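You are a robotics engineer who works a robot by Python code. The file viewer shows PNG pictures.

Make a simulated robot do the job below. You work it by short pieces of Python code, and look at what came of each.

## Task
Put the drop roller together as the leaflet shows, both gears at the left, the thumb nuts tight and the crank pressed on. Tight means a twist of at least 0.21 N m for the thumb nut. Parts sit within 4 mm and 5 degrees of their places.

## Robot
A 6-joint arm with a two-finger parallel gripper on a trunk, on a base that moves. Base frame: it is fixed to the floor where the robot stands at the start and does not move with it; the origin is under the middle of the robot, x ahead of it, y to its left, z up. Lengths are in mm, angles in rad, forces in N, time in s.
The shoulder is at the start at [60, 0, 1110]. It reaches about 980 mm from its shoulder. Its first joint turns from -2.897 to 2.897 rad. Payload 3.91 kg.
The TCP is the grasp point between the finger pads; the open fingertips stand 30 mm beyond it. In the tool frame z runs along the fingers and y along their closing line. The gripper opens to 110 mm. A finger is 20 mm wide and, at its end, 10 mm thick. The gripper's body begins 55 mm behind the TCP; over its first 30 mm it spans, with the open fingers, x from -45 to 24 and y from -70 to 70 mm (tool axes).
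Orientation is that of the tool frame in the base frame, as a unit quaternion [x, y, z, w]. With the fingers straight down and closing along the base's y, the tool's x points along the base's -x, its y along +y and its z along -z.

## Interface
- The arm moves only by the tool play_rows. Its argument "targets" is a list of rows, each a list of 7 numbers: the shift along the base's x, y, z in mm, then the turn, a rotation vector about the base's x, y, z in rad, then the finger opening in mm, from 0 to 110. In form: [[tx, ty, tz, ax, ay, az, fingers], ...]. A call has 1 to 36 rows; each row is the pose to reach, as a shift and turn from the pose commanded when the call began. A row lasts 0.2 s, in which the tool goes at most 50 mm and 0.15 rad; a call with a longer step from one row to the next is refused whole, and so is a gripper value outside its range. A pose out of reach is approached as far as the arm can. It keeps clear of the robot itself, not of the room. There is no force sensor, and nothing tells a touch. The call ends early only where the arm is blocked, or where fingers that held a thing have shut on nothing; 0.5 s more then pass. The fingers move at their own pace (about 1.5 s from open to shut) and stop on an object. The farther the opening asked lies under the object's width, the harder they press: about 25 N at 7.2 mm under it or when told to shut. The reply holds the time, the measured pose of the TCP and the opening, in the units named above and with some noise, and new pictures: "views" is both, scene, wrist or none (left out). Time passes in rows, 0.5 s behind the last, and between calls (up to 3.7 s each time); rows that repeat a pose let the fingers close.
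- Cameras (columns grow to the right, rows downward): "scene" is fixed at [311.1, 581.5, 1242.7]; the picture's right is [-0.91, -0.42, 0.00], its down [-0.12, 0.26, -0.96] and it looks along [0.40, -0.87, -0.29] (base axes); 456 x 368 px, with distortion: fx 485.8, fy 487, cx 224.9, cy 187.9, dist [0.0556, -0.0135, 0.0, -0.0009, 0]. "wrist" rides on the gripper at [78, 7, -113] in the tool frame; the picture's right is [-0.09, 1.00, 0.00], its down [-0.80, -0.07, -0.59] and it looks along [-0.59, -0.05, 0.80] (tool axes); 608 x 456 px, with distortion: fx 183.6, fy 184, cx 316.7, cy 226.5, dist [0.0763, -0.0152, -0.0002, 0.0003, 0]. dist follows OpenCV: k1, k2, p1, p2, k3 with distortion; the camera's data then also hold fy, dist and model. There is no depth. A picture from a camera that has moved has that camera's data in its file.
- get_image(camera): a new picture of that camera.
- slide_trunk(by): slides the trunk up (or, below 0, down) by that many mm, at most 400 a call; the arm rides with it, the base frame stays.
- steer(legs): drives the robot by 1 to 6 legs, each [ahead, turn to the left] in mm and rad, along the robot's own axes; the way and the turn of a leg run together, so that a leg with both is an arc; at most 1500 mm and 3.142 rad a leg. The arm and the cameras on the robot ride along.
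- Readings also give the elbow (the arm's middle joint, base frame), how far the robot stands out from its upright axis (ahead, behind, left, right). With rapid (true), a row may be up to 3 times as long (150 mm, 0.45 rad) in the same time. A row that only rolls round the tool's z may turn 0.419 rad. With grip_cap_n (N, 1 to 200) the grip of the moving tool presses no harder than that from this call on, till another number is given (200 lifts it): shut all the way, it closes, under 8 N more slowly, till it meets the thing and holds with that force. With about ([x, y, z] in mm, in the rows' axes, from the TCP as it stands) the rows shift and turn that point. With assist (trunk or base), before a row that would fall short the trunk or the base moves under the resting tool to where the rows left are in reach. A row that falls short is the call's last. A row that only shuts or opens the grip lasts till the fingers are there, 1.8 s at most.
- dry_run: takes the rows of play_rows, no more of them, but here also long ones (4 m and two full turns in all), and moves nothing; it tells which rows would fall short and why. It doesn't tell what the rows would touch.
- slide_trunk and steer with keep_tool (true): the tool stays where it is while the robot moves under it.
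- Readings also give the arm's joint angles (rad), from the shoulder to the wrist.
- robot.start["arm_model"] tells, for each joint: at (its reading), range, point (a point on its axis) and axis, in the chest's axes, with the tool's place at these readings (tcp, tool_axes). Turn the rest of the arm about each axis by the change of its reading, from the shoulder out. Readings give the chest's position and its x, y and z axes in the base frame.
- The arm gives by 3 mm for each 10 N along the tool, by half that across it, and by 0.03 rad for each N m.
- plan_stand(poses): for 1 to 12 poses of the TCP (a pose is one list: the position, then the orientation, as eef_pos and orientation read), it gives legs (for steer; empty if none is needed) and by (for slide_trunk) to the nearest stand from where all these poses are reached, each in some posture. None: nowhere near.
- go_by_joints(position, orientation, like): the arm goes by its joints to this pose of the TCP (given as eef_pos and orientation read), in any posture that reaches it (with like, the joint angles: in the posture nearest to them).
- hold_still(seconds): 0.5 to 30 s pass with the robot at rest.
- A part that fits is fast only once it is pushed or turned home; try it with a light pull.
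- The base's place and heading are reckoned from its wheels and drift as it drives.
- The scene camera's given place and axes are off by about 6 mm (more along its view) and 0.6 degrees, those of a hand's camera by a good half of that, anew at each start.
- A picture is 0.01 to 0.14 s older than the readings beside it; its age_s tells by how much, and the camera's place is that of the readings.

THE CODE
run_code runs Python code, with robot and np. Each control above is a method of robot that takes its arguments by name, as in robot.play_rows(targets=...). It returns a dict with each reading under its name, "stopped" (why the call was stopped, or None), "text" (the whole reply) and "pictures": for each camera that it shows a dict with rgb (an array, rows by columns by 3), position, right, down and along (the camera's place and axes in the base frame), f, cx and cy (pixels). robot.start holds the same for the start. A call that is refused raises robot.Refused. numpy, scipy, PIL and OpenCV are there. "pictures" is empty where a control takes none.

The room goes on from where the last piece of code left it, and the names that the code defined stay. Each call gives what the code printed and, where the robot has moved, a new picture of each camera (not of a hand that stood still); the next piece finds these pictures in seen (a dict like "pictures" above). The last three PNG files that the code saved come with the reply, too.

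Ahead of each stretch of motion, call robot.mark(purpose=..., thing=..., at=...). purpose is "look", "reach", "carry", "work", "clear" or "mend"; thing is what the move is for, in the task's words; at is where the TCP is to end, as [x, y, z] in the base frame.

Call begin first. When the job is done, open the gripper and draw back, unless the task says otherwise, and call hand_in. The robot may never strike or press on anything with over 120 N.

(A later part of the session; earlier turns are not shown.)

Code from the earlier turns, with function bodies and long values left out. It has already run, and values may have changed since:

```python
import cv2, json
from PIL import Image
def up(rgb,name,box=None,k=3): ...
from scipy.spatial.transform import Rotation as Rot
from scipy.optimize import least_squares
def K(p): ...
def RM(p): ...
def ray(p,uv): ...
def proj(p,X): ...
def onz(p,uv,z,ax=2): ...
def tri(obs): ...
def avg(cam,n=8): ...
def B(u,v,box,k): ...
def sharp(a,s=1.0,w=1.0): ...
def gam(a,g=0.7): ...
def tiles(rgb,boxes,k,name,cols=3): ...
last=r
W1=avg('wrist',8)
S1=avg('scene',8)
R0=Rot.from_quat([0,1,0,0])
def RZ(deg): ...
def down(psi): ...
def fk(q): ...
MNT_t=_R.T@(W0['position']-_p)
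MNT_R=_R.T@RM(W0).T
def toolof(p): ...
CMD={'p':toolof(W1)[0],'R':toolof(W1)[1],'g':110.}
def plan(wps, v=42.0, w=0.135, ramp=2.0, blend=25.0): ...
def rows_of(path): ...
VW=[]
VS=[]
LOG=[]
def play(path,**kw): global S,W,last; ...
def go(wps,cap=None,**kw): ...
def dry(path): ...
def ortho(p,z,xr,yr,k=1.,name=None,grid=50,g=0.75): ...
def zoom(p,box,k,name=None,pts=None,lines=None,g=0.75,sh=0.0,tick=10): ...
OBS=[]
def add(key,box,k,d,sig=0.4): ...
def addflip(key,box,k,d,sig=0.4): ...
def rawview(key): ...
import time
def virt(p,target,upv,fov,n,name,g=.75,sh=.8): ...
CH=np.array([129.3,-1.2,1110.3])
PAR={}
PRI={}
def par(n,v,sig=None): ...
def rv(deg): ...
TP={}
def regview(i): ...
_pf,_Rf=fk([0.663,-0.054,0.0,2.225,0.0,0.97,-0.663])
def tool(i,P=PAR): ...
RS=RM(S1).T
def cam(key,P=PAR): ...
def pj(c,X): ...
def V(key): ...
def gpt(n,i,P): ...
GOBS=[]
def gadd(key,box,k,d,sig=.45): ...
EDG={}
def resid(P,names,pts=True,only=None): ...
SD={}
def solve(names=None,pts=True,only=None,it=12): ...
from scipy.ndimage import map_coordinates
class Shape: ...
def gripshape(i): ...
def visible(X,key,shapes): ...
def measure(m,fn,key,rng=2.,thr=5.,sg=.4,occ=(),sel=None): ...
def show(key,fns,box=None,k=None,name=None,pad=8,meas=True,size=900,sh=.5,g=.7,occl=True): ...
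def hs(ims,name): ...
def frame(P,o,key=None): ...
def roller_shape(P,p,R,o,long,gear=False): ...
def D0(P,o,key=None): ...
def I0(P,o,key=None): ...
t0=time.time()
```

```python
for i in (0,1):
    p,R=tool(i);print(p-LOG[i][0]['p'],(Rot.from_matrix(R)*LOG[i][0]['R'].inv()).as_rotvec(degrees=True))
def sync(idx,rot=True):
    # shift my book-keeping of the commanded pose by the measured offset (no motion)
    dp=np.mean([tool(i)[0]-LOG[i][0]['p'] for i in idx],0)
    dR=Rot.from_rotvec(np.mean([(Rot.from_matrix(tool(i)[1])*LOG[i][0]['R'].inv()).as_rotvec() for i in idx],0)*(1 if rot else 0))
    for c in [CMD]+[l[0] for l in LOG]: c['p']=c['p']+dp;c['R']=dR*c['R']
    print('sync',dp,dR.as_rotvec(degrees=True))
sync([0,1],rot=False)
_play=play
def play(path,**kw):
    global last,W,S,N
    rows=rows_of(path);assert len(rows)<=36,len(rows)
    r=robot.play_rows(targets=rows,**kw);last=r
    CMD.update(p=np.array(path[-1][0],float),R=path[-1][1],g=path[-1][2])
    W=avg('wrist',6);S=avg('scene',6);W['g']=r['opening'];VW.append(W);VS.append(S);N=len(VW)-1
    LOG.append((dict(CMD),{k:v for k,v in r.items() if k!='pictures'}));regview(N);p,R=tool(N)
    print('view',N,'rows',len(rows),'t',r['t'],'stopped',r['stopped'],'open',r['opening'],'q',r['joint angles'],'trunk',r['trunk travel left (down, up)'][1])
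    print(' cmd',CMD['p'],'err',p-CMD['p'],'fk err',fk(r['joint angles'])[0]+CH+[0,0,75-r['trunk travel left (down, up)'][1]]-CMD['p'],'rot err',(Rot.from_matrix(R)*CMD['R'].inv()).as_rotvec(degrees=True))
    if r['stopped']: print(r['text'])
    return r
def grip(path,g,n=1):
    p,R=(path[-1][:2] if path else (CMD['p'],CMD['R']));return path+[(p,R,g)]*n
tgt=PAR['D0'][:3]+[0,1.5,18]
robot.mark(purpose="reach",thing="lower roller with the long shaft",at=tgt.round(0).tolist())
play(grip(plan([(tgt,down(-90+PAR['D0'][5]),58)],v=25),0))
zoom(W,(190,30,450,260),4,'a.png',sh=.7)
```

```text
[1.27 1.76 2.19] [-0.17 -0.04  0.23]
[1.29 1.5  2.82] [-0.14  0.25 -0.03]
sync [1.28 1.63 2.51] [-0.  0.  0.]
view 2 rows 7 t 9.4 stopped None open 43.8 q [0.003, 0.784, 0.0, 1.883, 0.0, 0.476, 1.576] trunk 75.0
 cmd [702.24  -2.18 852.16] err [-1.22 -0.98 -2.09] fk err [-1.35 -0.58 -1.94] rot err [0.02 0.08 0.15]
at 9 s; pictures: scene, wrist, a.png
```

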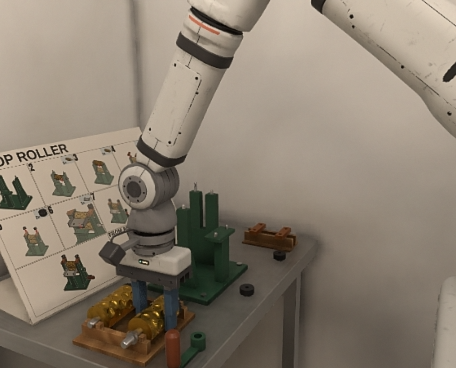

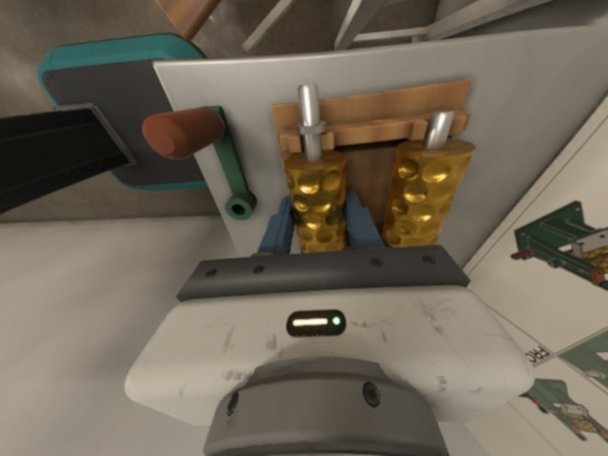

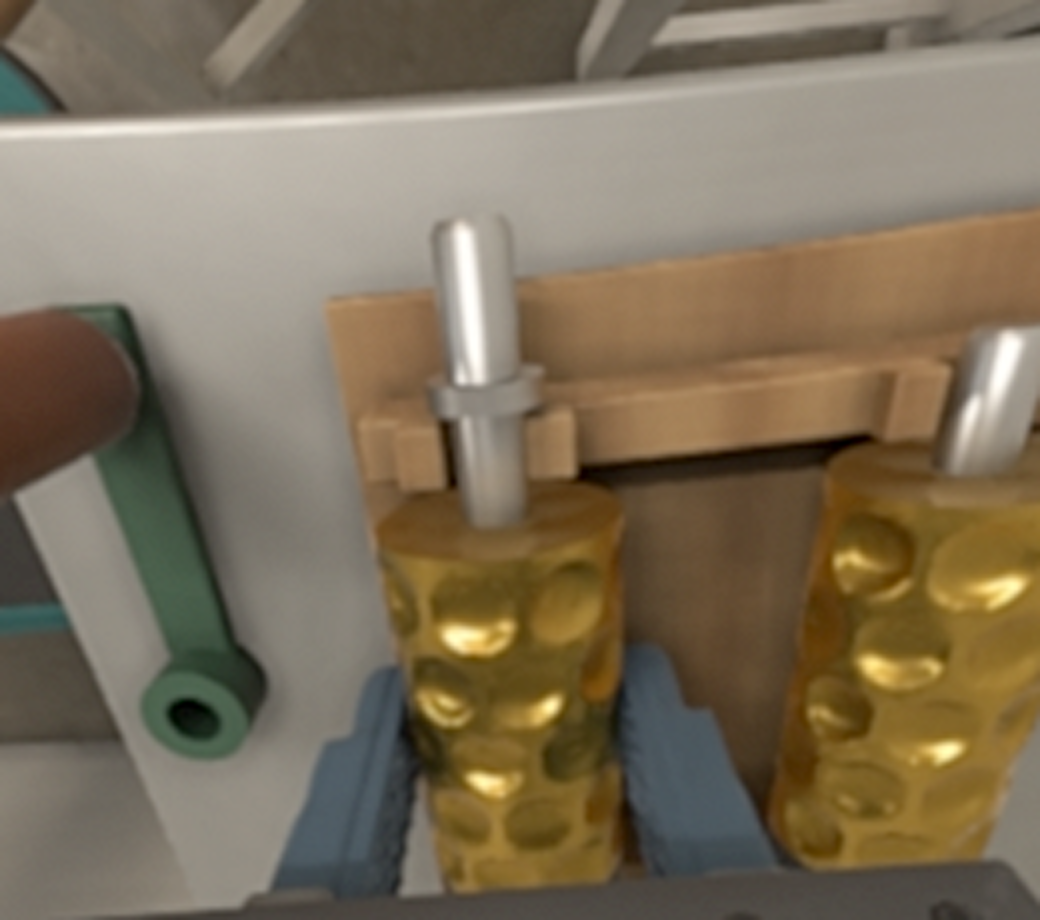

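```python
def kidx(key): return key[1] if isinstance(key,tuple) else key
def inhand(name,shape,Rn):
    def f(P,o,key):
        p,R=tool(kidx(key),P);h=P[name];return shape(P,p+R@h[:3],R@rv(h[3:])@Rn,o)
    f.Rn=Rn;f.name=name;return f
def tool_for(f,p,R):
    h=PAR[f.name];Rt=R@(rv(h[3:])@f.Rn).T;return np.array(p)-Rt@h[:3],Rot.from_matrix(Rt)
def Fw(u,v,z): return PAR['F'][:3]+rv([0,0,PAR['F'][3]])@np.array([u,v,z],float)
def Fl(X): return (np.array(X)-PAR['F'][:3])@rv([0,0,PAR['F'][3]])
RnR=down(-90).as_matrix().T
p,R=tool(2);h=R.T@(PAR['D0'][:3]-p);print(h)
par('Dh2',[h[0],0,h[2],0,0,0],[1,.5,1,.01,1,1]);Dh2=inhand('Dh2',lambda P,p,R,o:roller_shape(P,p,R,o,True),RnR)
for rng in(2.5,1.5):
    measure('Dh2',Dh2,2,rng,sg=.5);measure('I0',I0,2,rng,sg=.5);measure('Dh2',Dh2,('S',2),rng,sg=.5,sel=lambda q,uv:q[:,2]>-6);print(solve(['Dh2','t2'],False,['Dh2',('I0',2)]))
print(PAR['Dh2'],PAR['t2'])
show(2,[Dh2,I0],name='a.png')
yaw=PAR['F'][3];Rt=down(90+yaw);pt=Fw(0,0,29)-Rt.as_matrix()@PAR['Dh2'][:3];print(pt)
robot.mark(purpose="carry",thing="lower roller with the long shaft",at=(pt-[0,0,99]).round(0).tolist())
go([(CMD['p']+[0,0,45],CMD['R'],0,22),((706,-10,950),down(-60),0),((725,-70,1042),down(5),0),((pt[0],pt[1],1042),Rt,0),(pt,Rt,0,16)],w=.145,blend=18)
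```

```text
[-0.52  1.24 15.9 ]
(np.float64(1.1602939733015758), 199)
(np.float64(0.9016027412171496), 196)
[-0.19 -0.07 15.89 -0.   -0.24 -0.04] [ 1.55 -0.3   0.32 -0.02 -0.03 -0.01]
[ 749.3  -205.61 1009.16]
view 3 rows 28 t 16.2 stopped None open 43.8 q [0.349, 0.658, 0.0, 1.55, -0.005, 0.932, -1.866] trunk 75.0
 cmd [ 749.3  -205.61 1009.16] err [-0.53 -0.52 -0.4 ] fk err [-1.48  0.27 -0.05] rot err [-0.29 -0.06 -0.17]
at 16 s; pictures: scene, wrist, a.png
```

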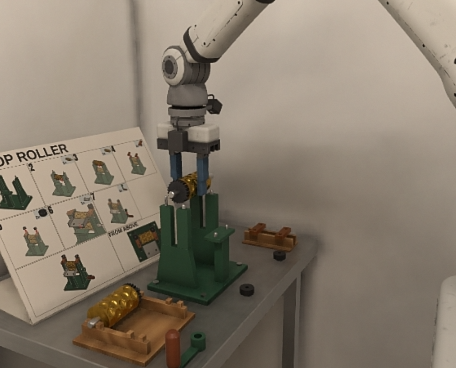

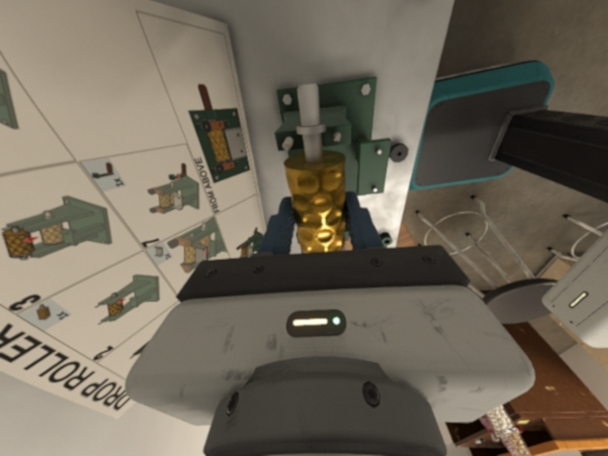

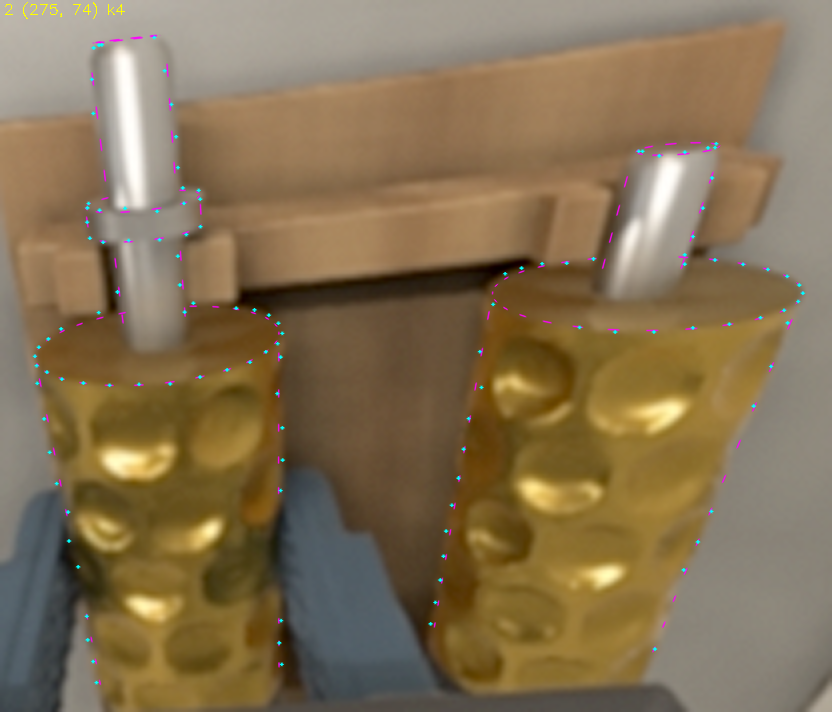

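```python
def regview(i):
    r=LOG[i][1];pf,Rf=fk(r['joint angles']);pf=pf+CH+[0,0,75-r['trunk travel left (down, up)'][1]]
    pc,Rc=toolof(VW[i]);p=.4*pf+.3*pc+.3*np.array(r['eef_pos'])
    R=Rot.concatenate([Rot.from_matrix(Rf),Rc]).mean([.65,.35]).as_matrix()
    TP[i]=(p,R);par('t%s'%i,np.zeros(6),[.7]*3+[.09]*3)
for i in range(4): regview(i)
def rel(f,i):
    s=f(PAR,cam(i)[0],i)[2];return Fl(s.p),(Rot.from_matrix(rv([0,0,-PAR['F'][3]])@s.R)).as_euler('zyx',degrees=True)
par('Dh3',PAR['Dh2'],[1,.5,1,.01,1,1]);Dh3=inhand('Dh3',lambda P,p,R,o:roller_shape(P,p,R,o,True),RnR)
for rng in(3,2,1.3):
    measure('Dh3',Dh3,3,rng,sg=.5);measure('frame',frame,3,rng,sg=.45,occ=[Dh3]);measure('Dh3',Dh3,('S',3),rng,sg=.5,occ=[frame]);print(solve(['Dh3','t3'],False,['Dh3',('frame',3)]))
print(PAR['Dh3'],PAR['t3'],rel(Dh3,3))
print(solve(it=6))
for n in PAR:
    if n[:2]!='p_': print(n,PAR[n],SD[n])
print(rel(Dh3,3))
show(3,[Dh3,frame],box=(265,65,415,215),k=8,name='a.png');show(('S',3),[Dh3,frame],box=(150,150,240,250),k=10,name='b.png')
o,d=ray(VW[3],(120,230));virt(VW[3],o+100*d,(0,0,1),60,1300,'c.png')
```

```text
(np.float64(1.0296876919439975), 212)
(np.float64(0.894619717937927), 212)
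(np.float64(0.7964058720996239), 201)
[-0.45  0.09 17.02 -0.    0.21 -0.06] [ 0.11  0.26 -0.28  0.01  0.14 -0.03] (array([-0.39, -0.26, 27.12]), array([179.87,   0.06,  -0.5 ]))
(np.float64(0.6456470752841744), 1564)
t0 [ 0.04  0.22 -0.12 -0.03  0.02 -0.01] [0.4  0.41 0.43 0.07 0.07 0.06]
t1 [-0.31 -0.16  0.43 -0.02  0.01  0.04] [0.4  0.42 0.4  0.08 0.08 0.07]
tW1 [-0.39 -0.09 -0.28 -0.    0.03  0.  ] [0.45 0.44 0.45 0.06 0.06 0.06]
he [ 4.94 -1.44 -4.04  0.06 -0.21  0.18] [0.39 0.17 0.56 0.06 0.07 0.09]
sc [ -4.18 -11.26   5.14  -0.18  -0.52   0.45] [1.64 1.73 1.75 0.09 0.09 0.1 ]
scr [ 22.8   45.55  25.04 -63.49] [0.39 0.28 0.19 0.55]
led [ 24.21   6.39 -87.25] [0.89 0.17 0.67]
fw [ 9.23 29.98  0.75] [0.18 0.36 0.2 ]
F [ 749.07 -205.27  964.65   -2.74] [0.41 0.4  0.59 0.12]
Fc [45.03 58.28  6.55 29.57 75.99] [0.17 0.17 0.11 0.12 0.45]
Fb [ -84.12   49.     84.07 -154.27] [0.27 0.34 0.22 0.46]
Fp [-85.24 -47.04  32.16 -57.45] [0.52 0.26 0.18 0.35]
Fs [ 18.86   3.    20.     7.   -67.3   22.2 ] [0.19 0.12 1.   1.   1.   1.  ]
Rd [21.43 43.47  5.61  9.15 60.61 64.62 83.51 62.66 23.  ] [0.07 0.13 0.06 0.11 0.18 0.18 0.22 0.2  2.  ]
D0 [701.99  -3.7  834.29  -0.05   0.    -0.63] [0.4  0.42 0.59 0.14 0.01 0.13]
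I0 [781.33  -4.44 834.14   0.21  -0.    -0.71] [0.45 0.45 0.61 0.14 0.01 0.15]
Rg [ 8.58 62.22] [0.2  0.25]
t2 [ 1.26 -0.3   0.44 -0.02 -0.03  0.  ] [0.42 0.43 0.48 0.08 0.09 0.08]
Dh2 [-0.12 -0.04 15.93 -0.   -0.21 -0.03] [0.25 0.14 0.5  0.01 0.24 0.15]
t3 [-0.08  0.45 -0.33  0.03  0.09 -0.03] [0.42 0.47 0.45 0.07 0.08 0.08]
Dh3 [-0.31  0.1  16.77 -0.    0.14 -0.09] [0.25 0.13 0.49 0.01 0.21 0.14]
(array([-0.28, -0.35, 26.94]), array([179.84,   0.02,  -0.4 ]))
at 16 s; pictures: a.png, b.png, c.png
```

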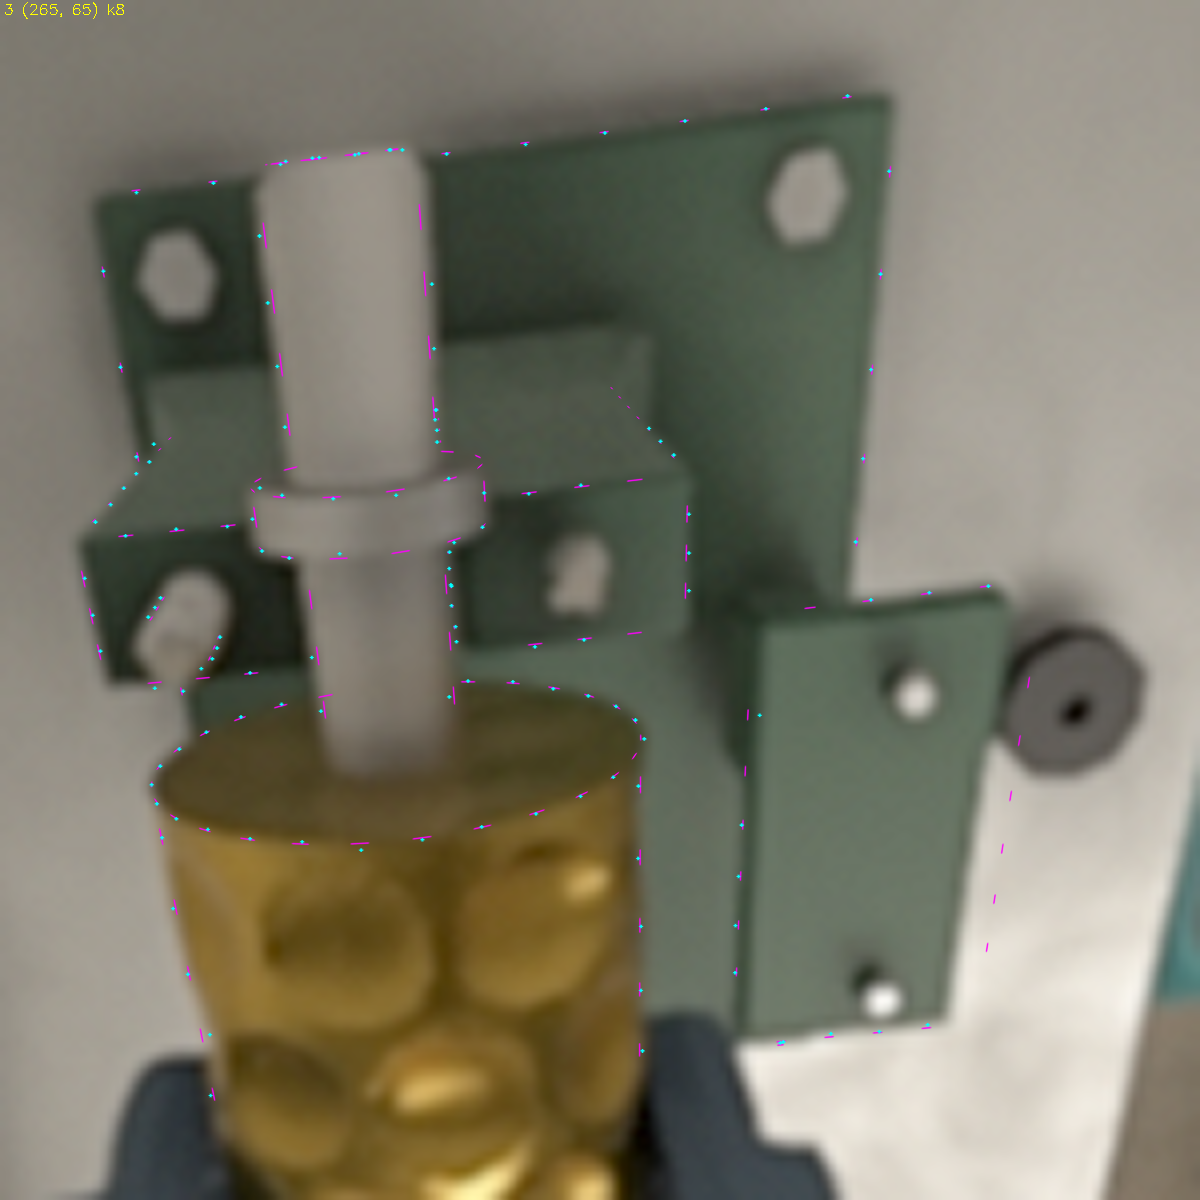

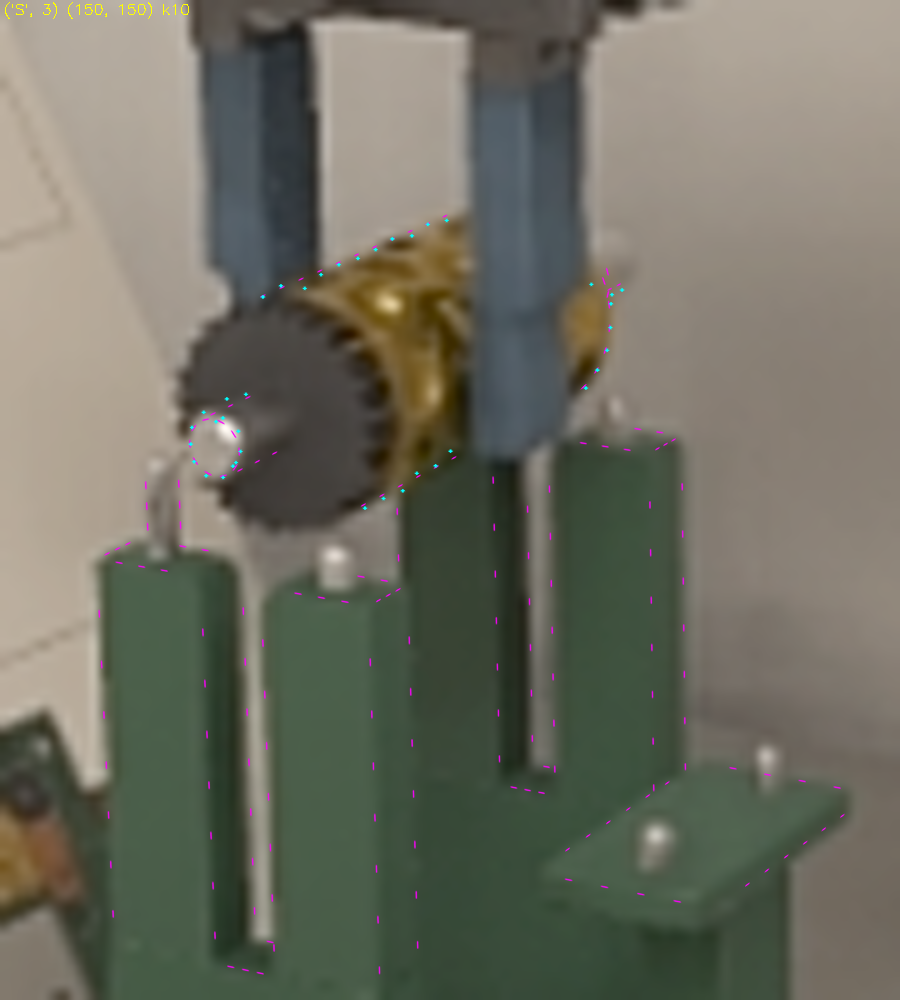

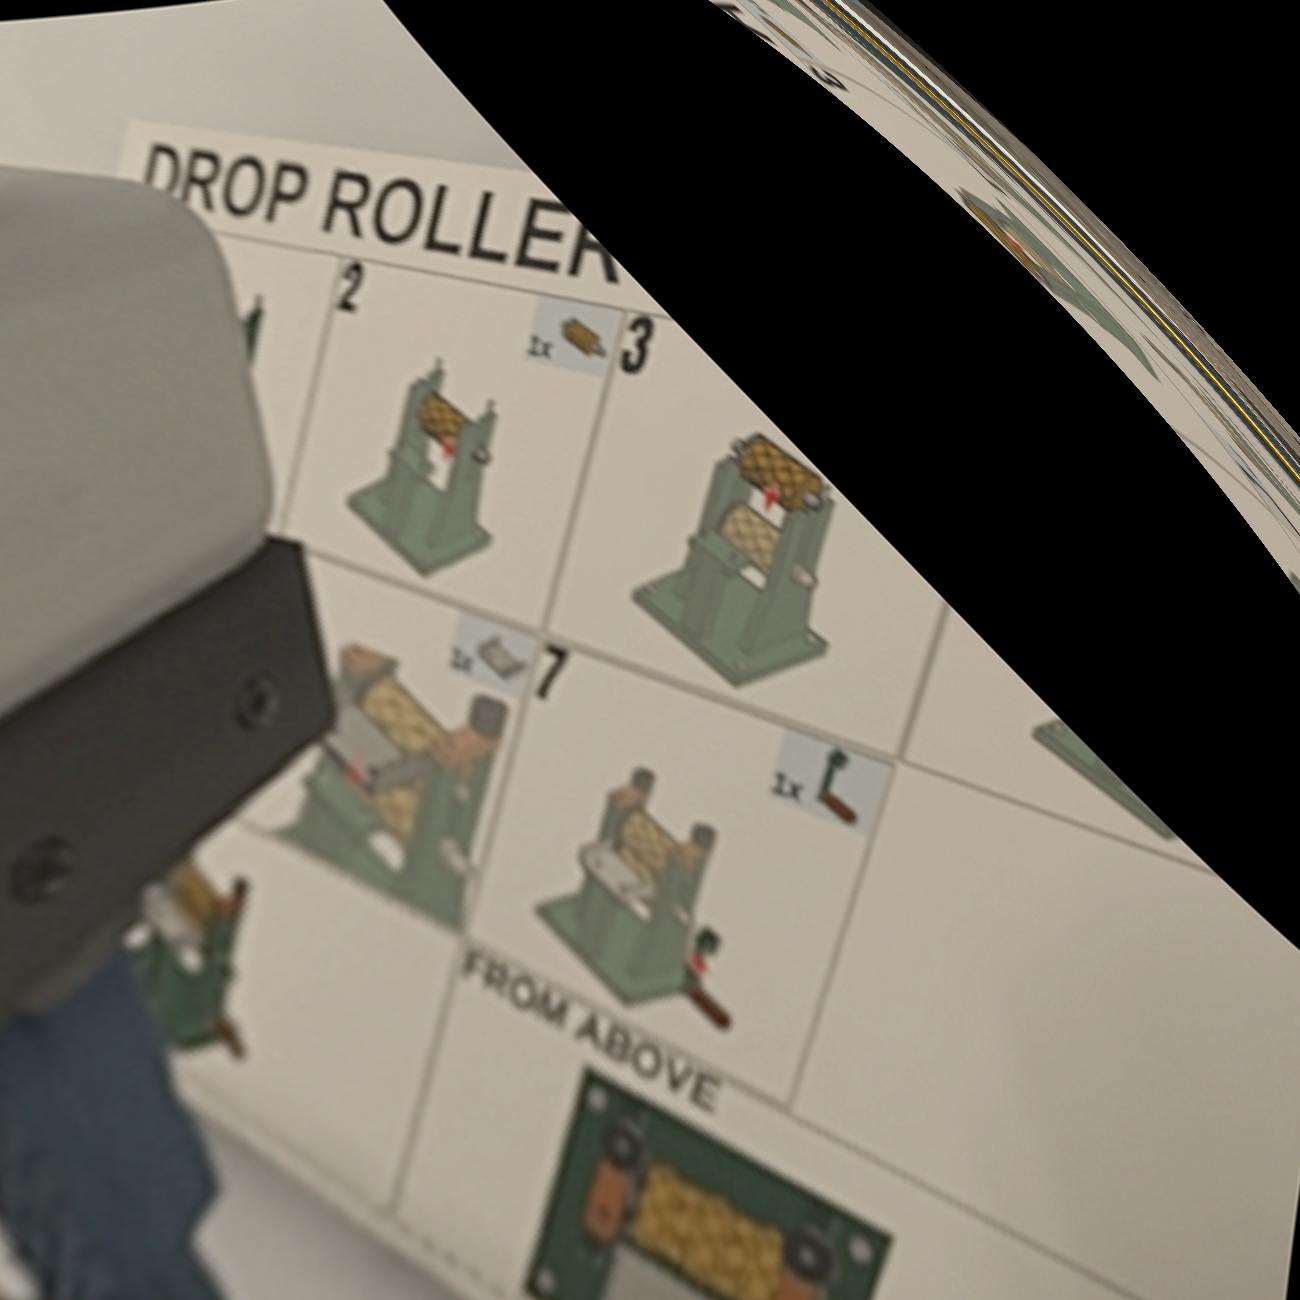

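```python
PAR['Fp'][0]=-81;PRI['Fp'][0][0]=-81
go([(CMD['p']+[0.3,0.3,-36],Rot.from_rotvec([0.3,0,0.15],degrees=True)*CMD['R'],0,7)])
def fit_hand(name,shape,Rn,prev,i,rngs=(3,2,1.3),sig=[1,.5,1,.01,1,1],scene=True,occ=(),statics=(('frame',frame),)):
    par(name,prev,sig);f=inhand(name,shape,Rn)
    for rng in rngs:
        measure(name,f,i,rng,sg=.5,occ=[s[1] for s in statics]+list(occ))
        for m,g in statics: measure(m,g,i,rng,sg=.45,occ=[f]+[s[1] for s in statics if s[1] is not g]+list(occ))
        if scene: measure(name,f,('S',i),min(rng,2),sg=.5,occ=[s[1] for s in statics]+list(occ))
        r=solve([name,'t%d'%i],False,[name]+[(m,i) for m,g in statics])
    print(name,r,PAR[name],'sd',SD[name],'t',PAR['t%d'%i]);print(' in frame',*rel(f,i));return f
shD=lambda P,p,R,o:roller_shape(P,p,R,o,True);shI=lambda P,p,R,o:roller_shape(P,p,R,o,False)
Dh4=fit_hand('Dh4',shD,RnR,PAR['Dh3'],N)
hs([show(N,[Dh4,frame],box=(265,65,415,215),k=6),show(('S',N),[Dh4,frame],box=(150,160,240,260),k=8)],'a.png')
```

```text
view 4 rows 8 t 18.1 stopped None open 43.8 q [0.351, 0.714, 0.0, 1.562, 0.003, 0.871, -1.874] trunk 75.0
 cmd [ 749.6  -205.31  973.16] err [-0.14 -0.37 -1.65] fk err [-0.88 -0.25 -1.16] rot err [-0.04  0.23 -0.28]
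Dh4 (np.float64(0.6968111650601838), 183) [-0.39  0.24 16.76 -0.   -0.22 -0.23] sd [0.07 0.11 0.26 0.01 0.21 0.12] t [ 0.2  -0.02  0.34  0.    0.07 -0.04]
 in frame [ 0.28  0.08 -9.56] [-179.98    0.31    0.46]
at 18 s; pictures: scene, wrist, a.png
```

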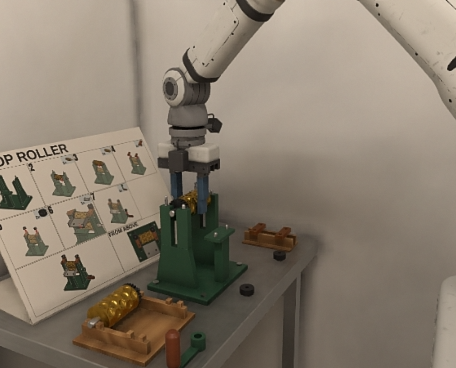

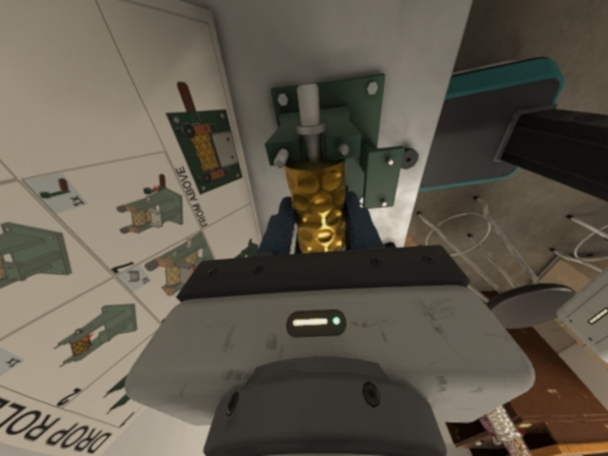

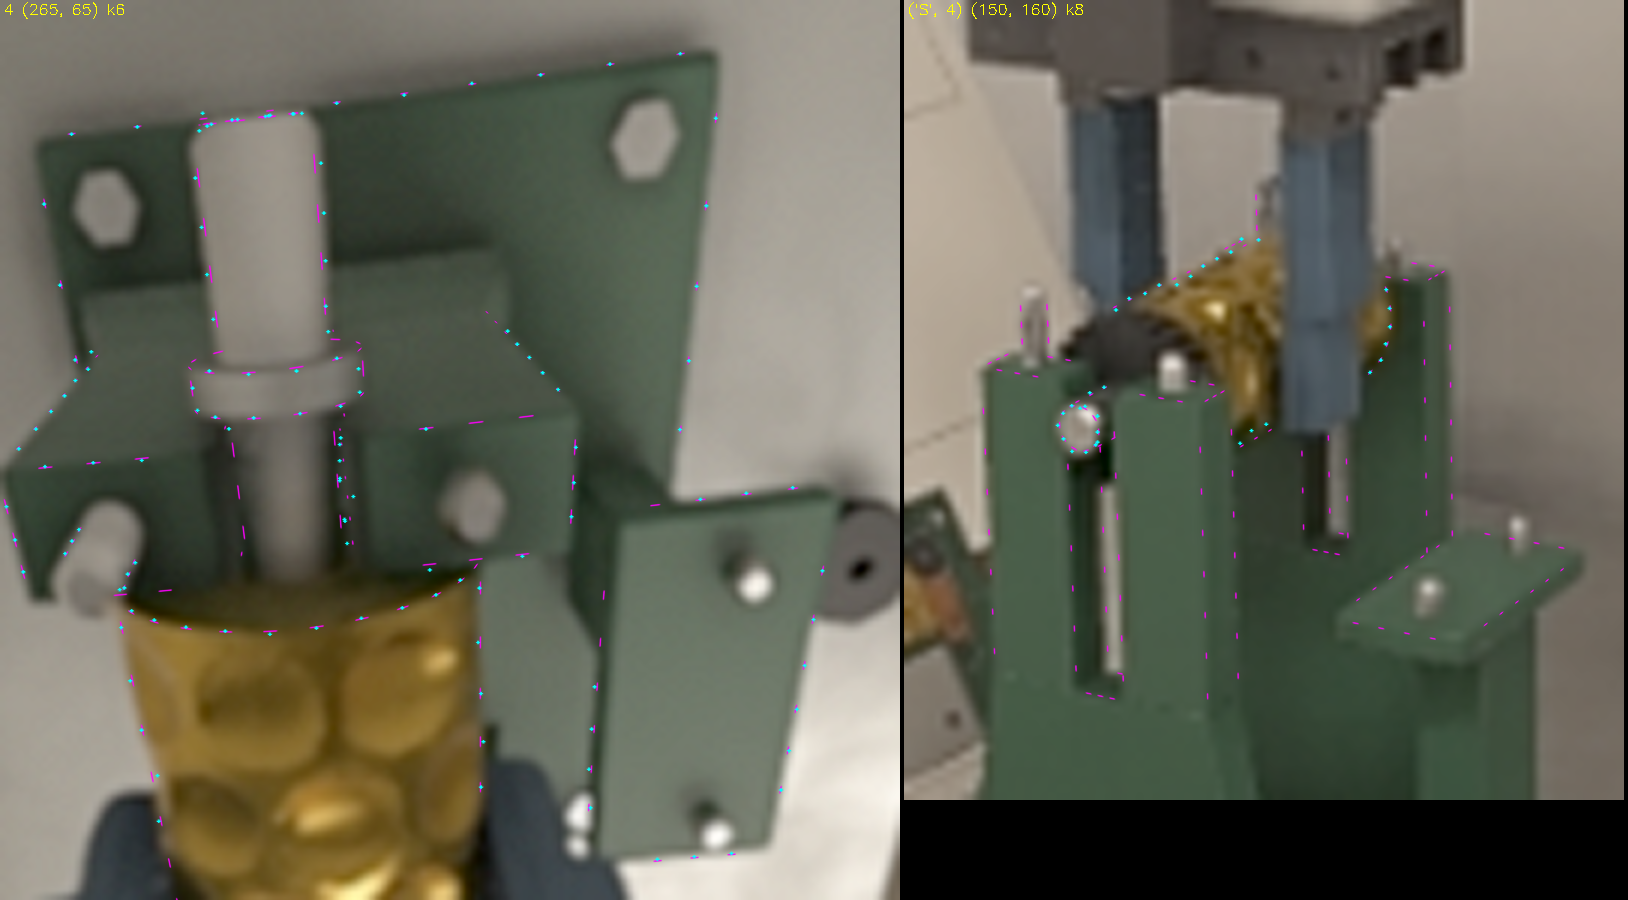

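```python
go([(CMD['p']+[-0.1,0,-62.5],Rot.from_rotvec([-0.15,0,0],degrees=True)*CMD['R'],0,10)])
Dh5=fit_hand('Dh5',shD,RnR,PAR['Dh4'],N)
hs([show(N,[Dh5,frame],box=(215,45,435,265),k=4),show(('S',N),[Dh5,frame],box=(150,170,240,270),k=8)],'a.png')
```

```text
view 5 rows 9 t 20.1 stopped None open 43.8 q [0.349, 0.805, 0.0, 1.581, 0.002, 0.759, -1.873] trunk 75.0
 cmd [ 749.5  -205.31  910.66] err [-0.23  0.11  0.92] fk err [-0.99  0.89  1.45] rot err [-0.03  0.17 -0.18]
Dh5 (np.float64(0.7556349017517192), 156) [-0.24  0.13 16.5  -0.    0.16 -0.15] sd [0.07 0.14 0.3  0.01 0.23 0.13] t [-0.41  0.65  0.52  0.02  0.02 -0.15]
 in frame [ -0.44   1.   -69.04] [179.92   0.19  -0.03]
at 20 s; pictures: scene, wrist, a.png
```

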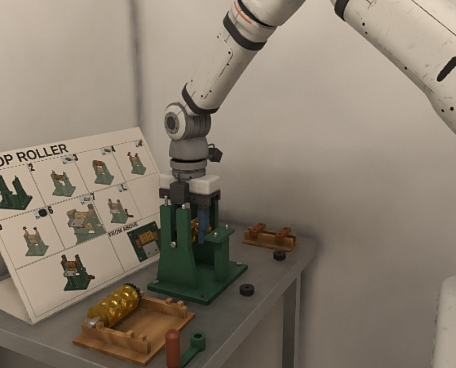

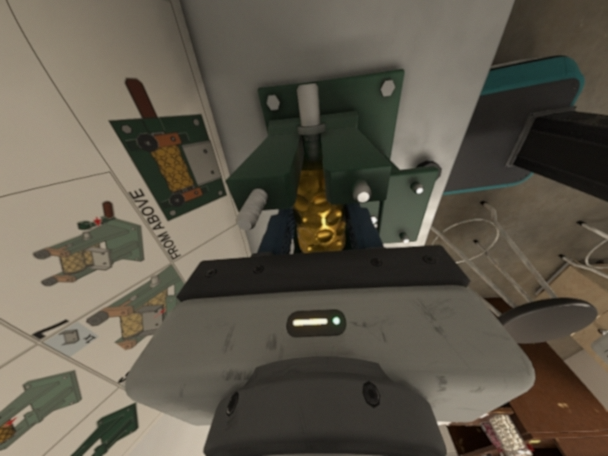

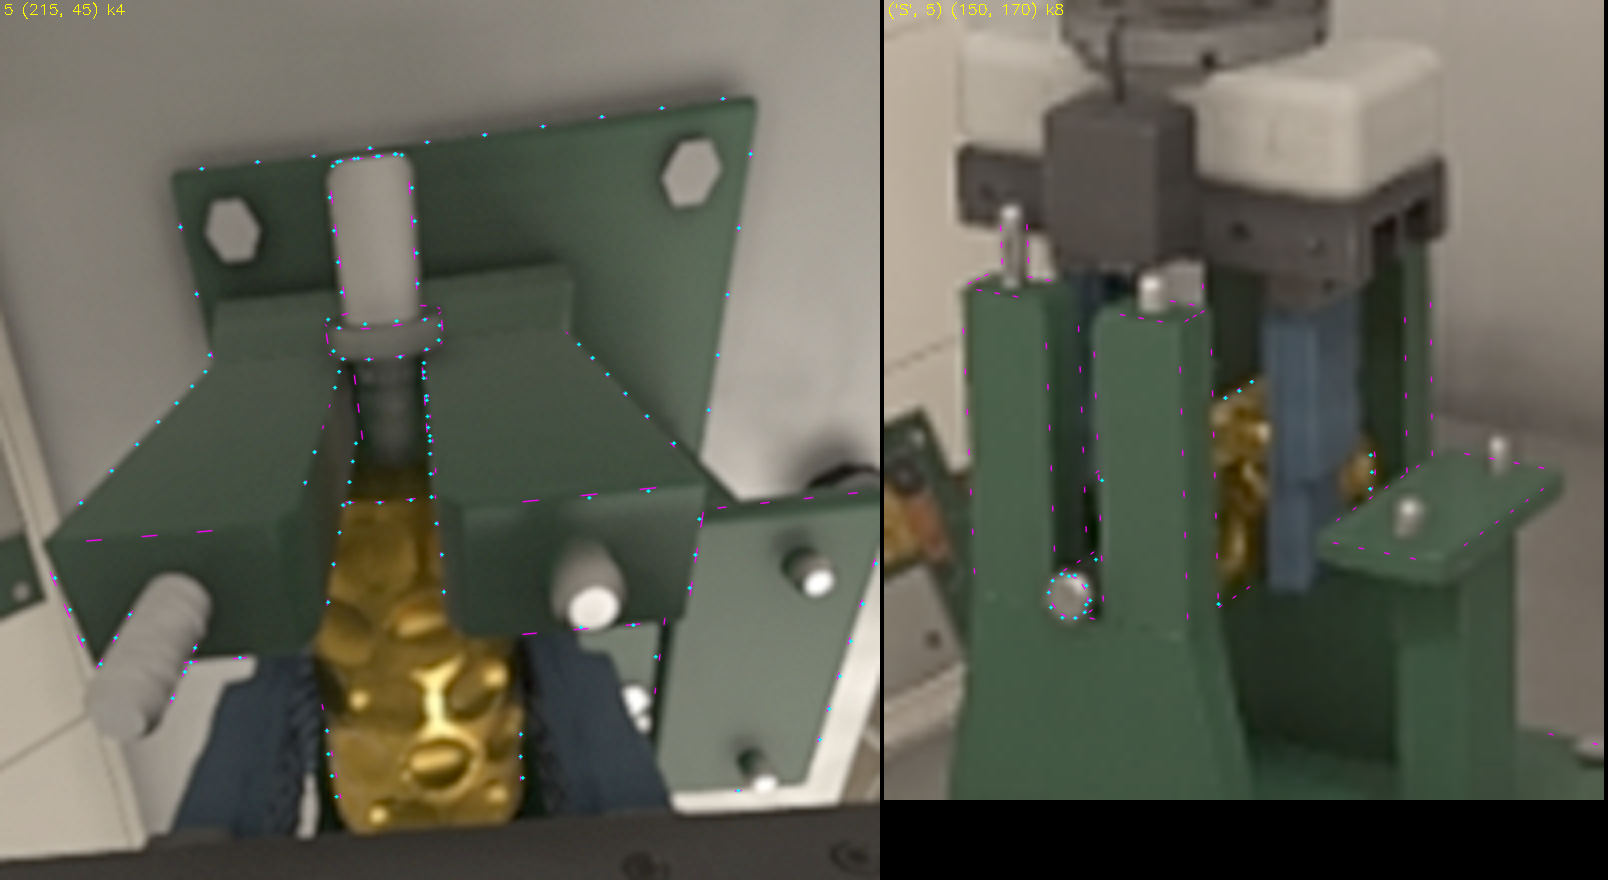

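```python
robot.mark(purpose="clear",thing="lower roller",at=[749,-205,1025])
p0=grip([],55)+plan([((CMD['p'][0],CMD['p'][1],1025),CMD['R'],55,35)])
play(p0)
tgt=PAR['I0'][:3]+[0,0,17.5];Rt=down(-90+PAR['I0'][5])
robot.mark(purpose="reach",thing="upper roller",at=tgt.round(0).tolist())
wps=[((765,-110,1035),down(-5),64),((tgt[0],tgt[1],935),Rt,64),(tgt,Rt,64,25)]
try: play(grip(plan(wps,w=.26),0))
except robot.Refused as e:
    print(e);play(grip(plan(wps,w=.145),0))
zoom(W,(190,30,450,260),4,'a.png',sh=.7)
```

```text
view 6 rows 7 t 22.9 stopped None open 54.6 q [0.351, 0.644, 0.0, 1.531, 0.002, 0.97, -1.874] trunk 75.0
 cmd [ 749.5  -205.31 1025.  ] err [-0.44 -1.51 -1.85] fk err [-0.82 -0.38 -1.42] rot err [-0.01  0.14 -0.19]
row 2 steps farther than a row can; nothing moved
view 7 rows 28 t 30.1 stopped None open 43.7 q [0.007, 0.906, 0.0, 1.588, 0.0, 0.648, 1.574] trunk 75.0
 cmd [781.33  -4.44 851.64] err [ 0.08 -0.24 -1.05] fk err [-0.68 -0.92 -1.41] rot err [0.02 0.05 0.15]
at 30 s; pictures: scene, wrist, a.png
```

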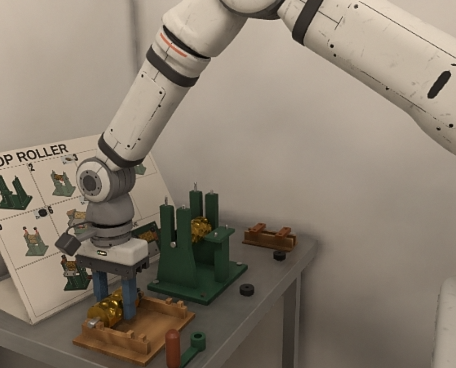

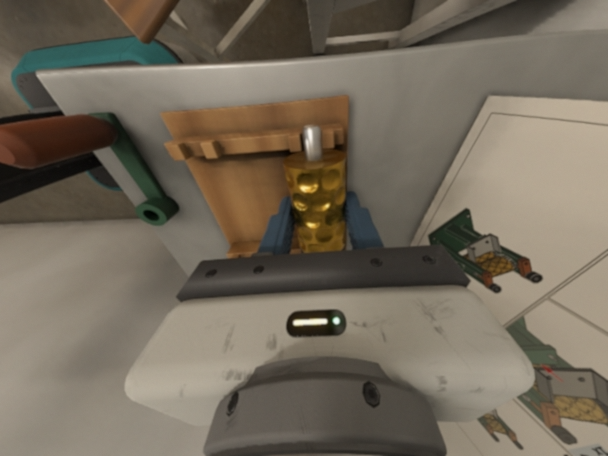

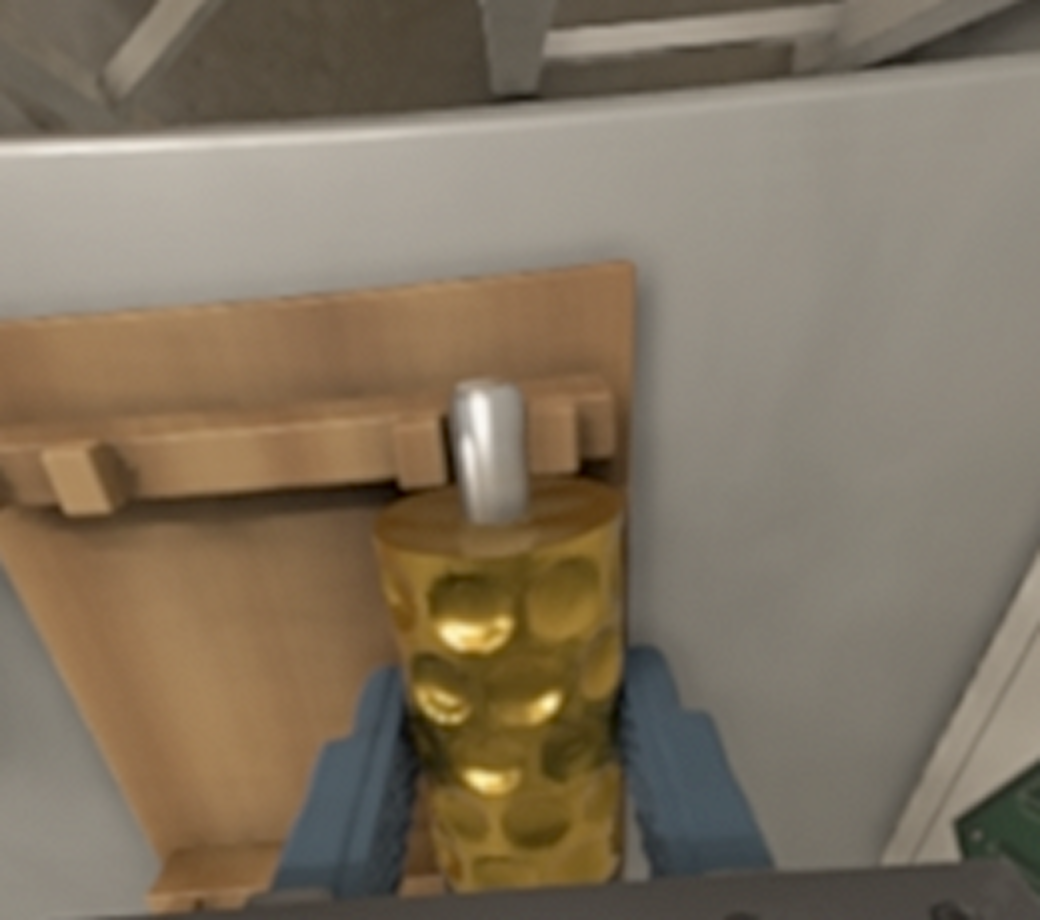

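```python
yaw=PAR['F'][3];Rt=Rot.from_rotvec([0.1,0,0.15],degrees=True)*down(90+yaw);pt=np.array([749.5,-205.4,1009.])
robot.mark(purpose="carry",thing="upper roller",at=[749,-205,956])
go([(CMD['p']+[0,0,45],CMD['R'],0,22),((778,-12,950),down(-60),0),((765,-70,1042),down(5),0),((pt[0],pt[1],1042),Rt,0),(pt,Rt,0,16)],w=.145,blend=18)
par('D1',[0,.5,-69,0,0,0],[1,1.5,1.5,.3,.01,.5])
def onframe(name,shape,Rn):
    def f(P,o,key=None):
        Rf=rv([0,0,P['F'][3]]);h=P[name];return shape(P,P['F'][:3]+Rf@h[:3],Rf@rv(h[3:])@Rn,o)
    return f
D1=onframe('D1',shD,rv([0,0,180]))
for rng in(2,1.3):
    measure('D1',D1,6,rng,sg=.5,occ=[frame]);measure('frame',frame,6,rng,sg=.45,occ=[D1]);measure('D1',D1,('S',7),rng,sg=.5,occ=[frame]);solve(['D1','t6'],False,['D1',('frame',6)])
print(PAR['D1'],PAR['t6'])
Ih8=fit_hand('Ih8',shI,RnR,PAR['Dh4'],N,occ=[D1])
hs([show(N,[Ih8,frame,D1],box=(265,65,415,215),k=6),show(('S',N),[Ih8,frame,D1],box=(150,160,240,260),k=8)],'a.png')
show(6,[D1,frame],box=(265,65,415,235),k=6,name='b.png')
```

```text
view 8 rows 28 t 31.6 stopped stopped in row 6: the held thing left the tool; the commanded pose is now the measured one open 6.1 q [0.012, 0.777, 0.0, 1.611, 0.0, 0.75, 1.306] trunk 75.0
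 cmd [ 749.5 -205.4 1009. ] err [ 29.14 196.9  -89.28] fk err [ 28.6  197.12 -88.75] rot err [   0.19    0.14 -162.93]
t: 31.6
eef_pos: [779.4, -8.8, 920.3]
orientation: [0.613, 0.79, 0.001, 0.001]
opening: 6.1
joint angles: [0.012, 0.777, 0.0, 1.611, 0.0, 0.75, 1.306]
elbow: [498.1, -6.9, 1369.6]
joints allow a turn about the tool's z of: [1.571, -4.189]
trunk travel left (down, up): [-535.0, 75.0]
robot x, y, heading: [127.8, -1.1, -0.002]
stands out: [709.0, 260.0, 263.0, 263.0]
chest position: [129.4, -2.3, 1110.1]
chest axes: [[1.0, -0.0012, -0.0005], [0.0012, 1.0, -0.0001], [0.0005, 0.0001, 1.0]]
stopped in row 6: the held thing left the tool; the commanded pose is now the measured one
[ -0.15   1.04 -69.1    0.07   0.     0.08] [-0.45  1.09  0.08  0.04  0.08 -0.02]
Ih8 (np.float64(0.8432265184083859), 73) [ 0.22  0.79 18.21 -0.   -0.46 -1.03] sd [0.17 0.29 0.55 0.01 0.36 0.32] t [-0.63 -0.07  0.52 -0.12  0.07 -0.02]
 in frame [ 20.21 198.28 -62.62] [18.22 -0.22 -0.53]
at 32 s; pictures: scene, wrist, a.png, b.png
```

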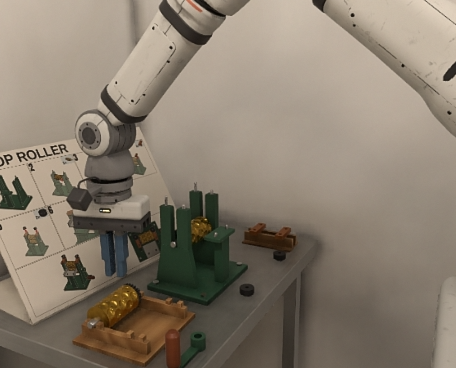

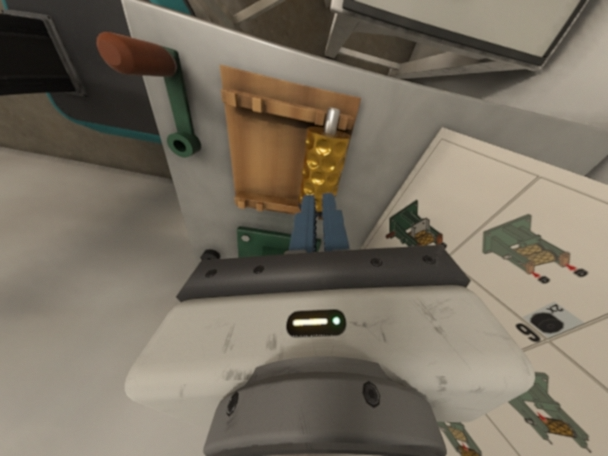

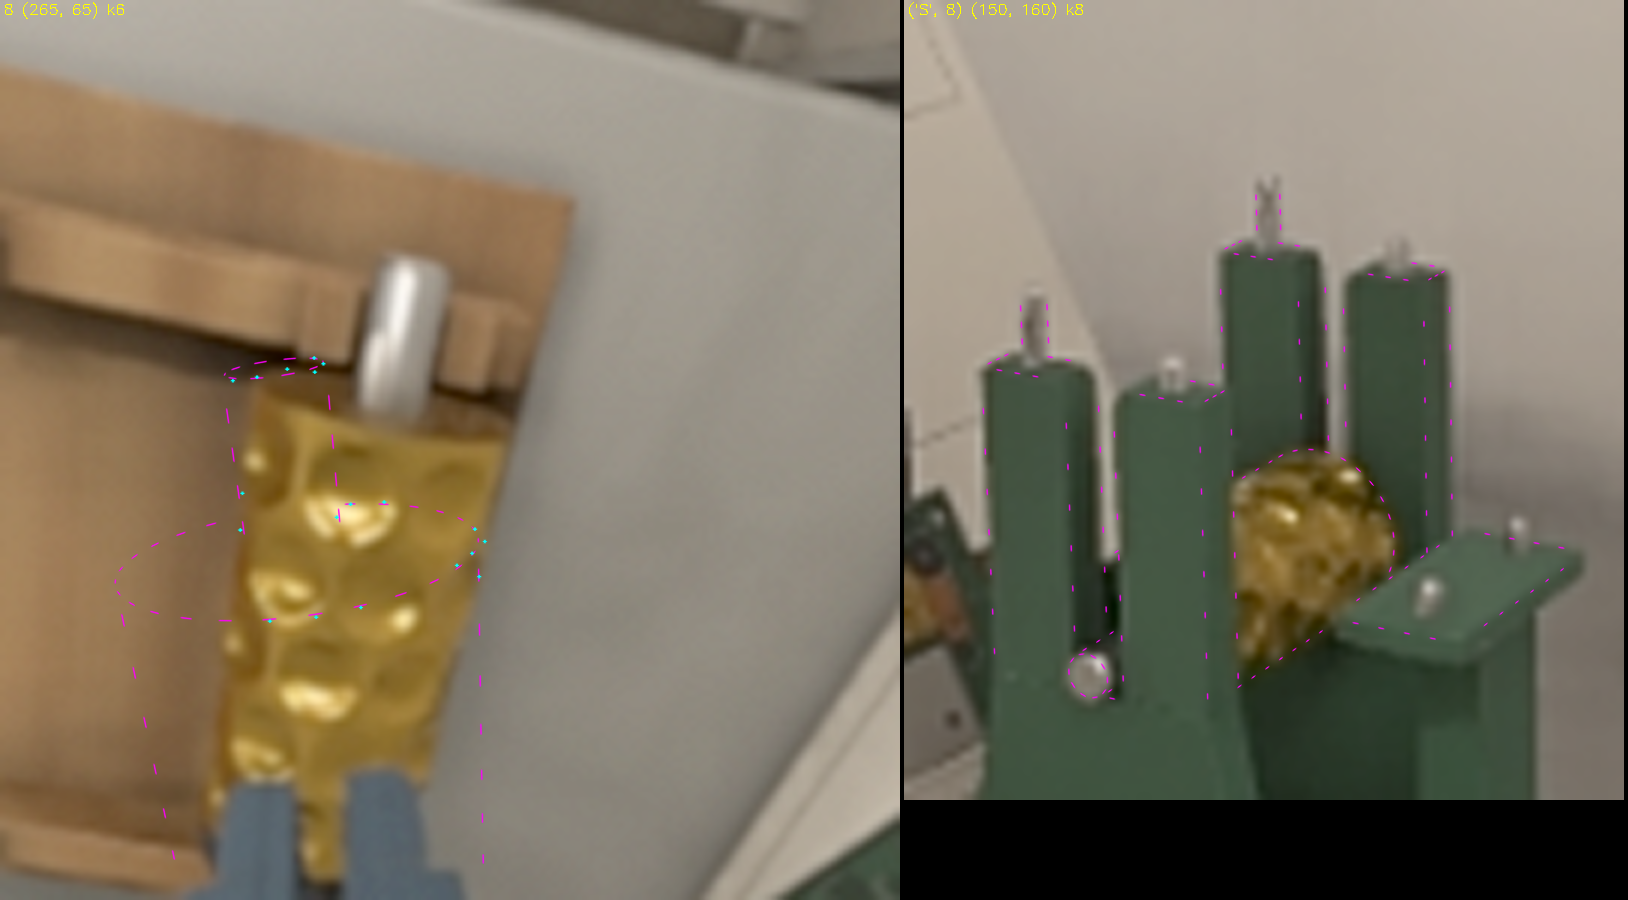

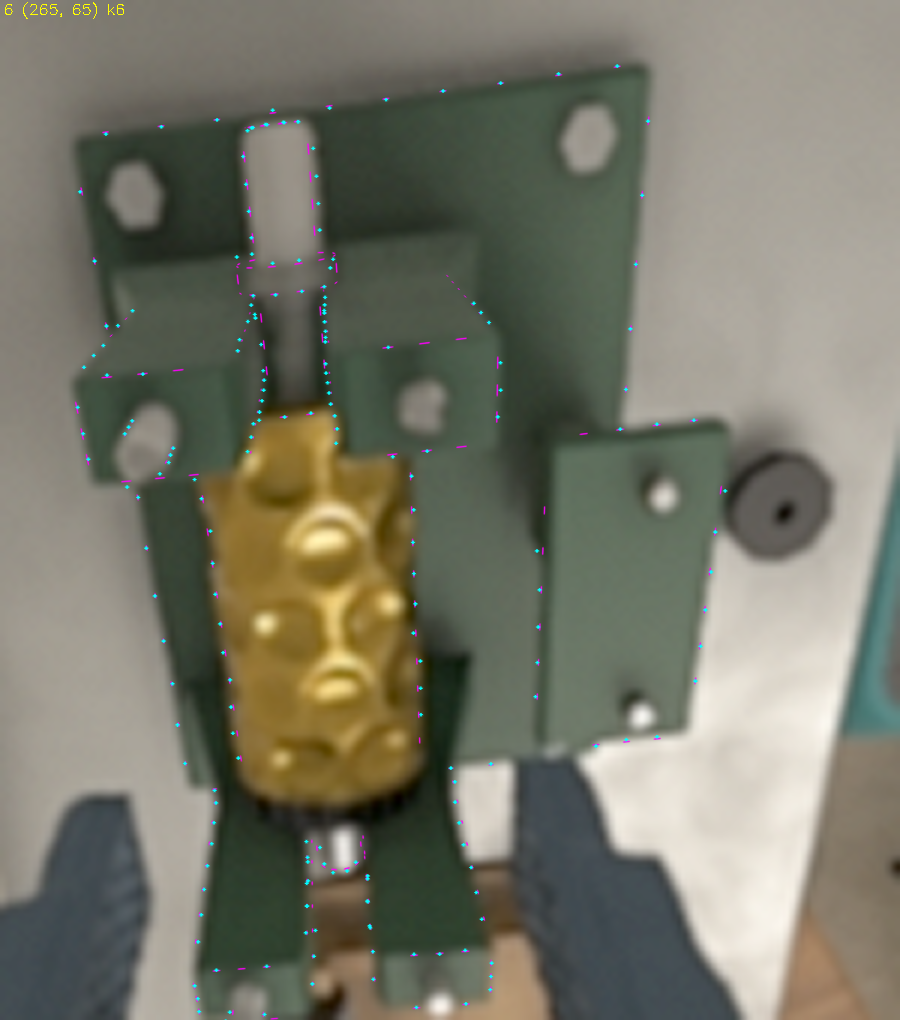

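```python
for k in list(EDG):
    if k[0]=='Ih8' or k==('frame',8): EDG.pop(k)
PAR.pop('Ih8');PAR['t8'][:]=0
CMD.update(p=tool(8)[0],R=Rot.from_matrix(tool(8)[1]),g=6.);LOG[8]=(dict(CMD),LOG[8][1])
par('I1',PAR['I0'],[3,3,3,.5,.01,2])
def I1(P,o,key=None): return roller_shape(P,P['I1'][:3],rv(P['I1'][3:]),o,False)
for rng in(3,2,1.3):
    measure('I1',I1,8,rng,sg=.5);measure('I1',I1,('S',8),rng,sg=.5,sel=lambda q,uv:q[:,2]>-6);measure('frame',frame,8,rng,sg=.45);solve(['I1','t8'],False,['I1',('frame',8)])
print(PAR['I0'],PAR['I1'],PAR['t8'],CMD['p'],(CMD['R']*R0.inv()).as_rotvec(degrees=True))
hs([zoom(VS[i],(65,270,165,360),7) for i in(6,8)],'a.png')
hs([zoom(VS[7],(65,260,165,350),7),zoom(VS[2],(105,270,205,360),7)],'b.png')
show(8,[I1],box=(200,50,400,250),k=5,name='c.png')
```

```text
[781.33  -4.44 834.14   0.21  -0.    -0.71] [780.84  -3.4  834.31   0.45  -0.    -0.37] [-0.38  0.17  1.12 -0.05  0.06 -0.05] [778.64  -8.5  919.72] [  0.12  -0.11 -75.52]
at 32 s; pictures: a.png, b.png, c.png
```

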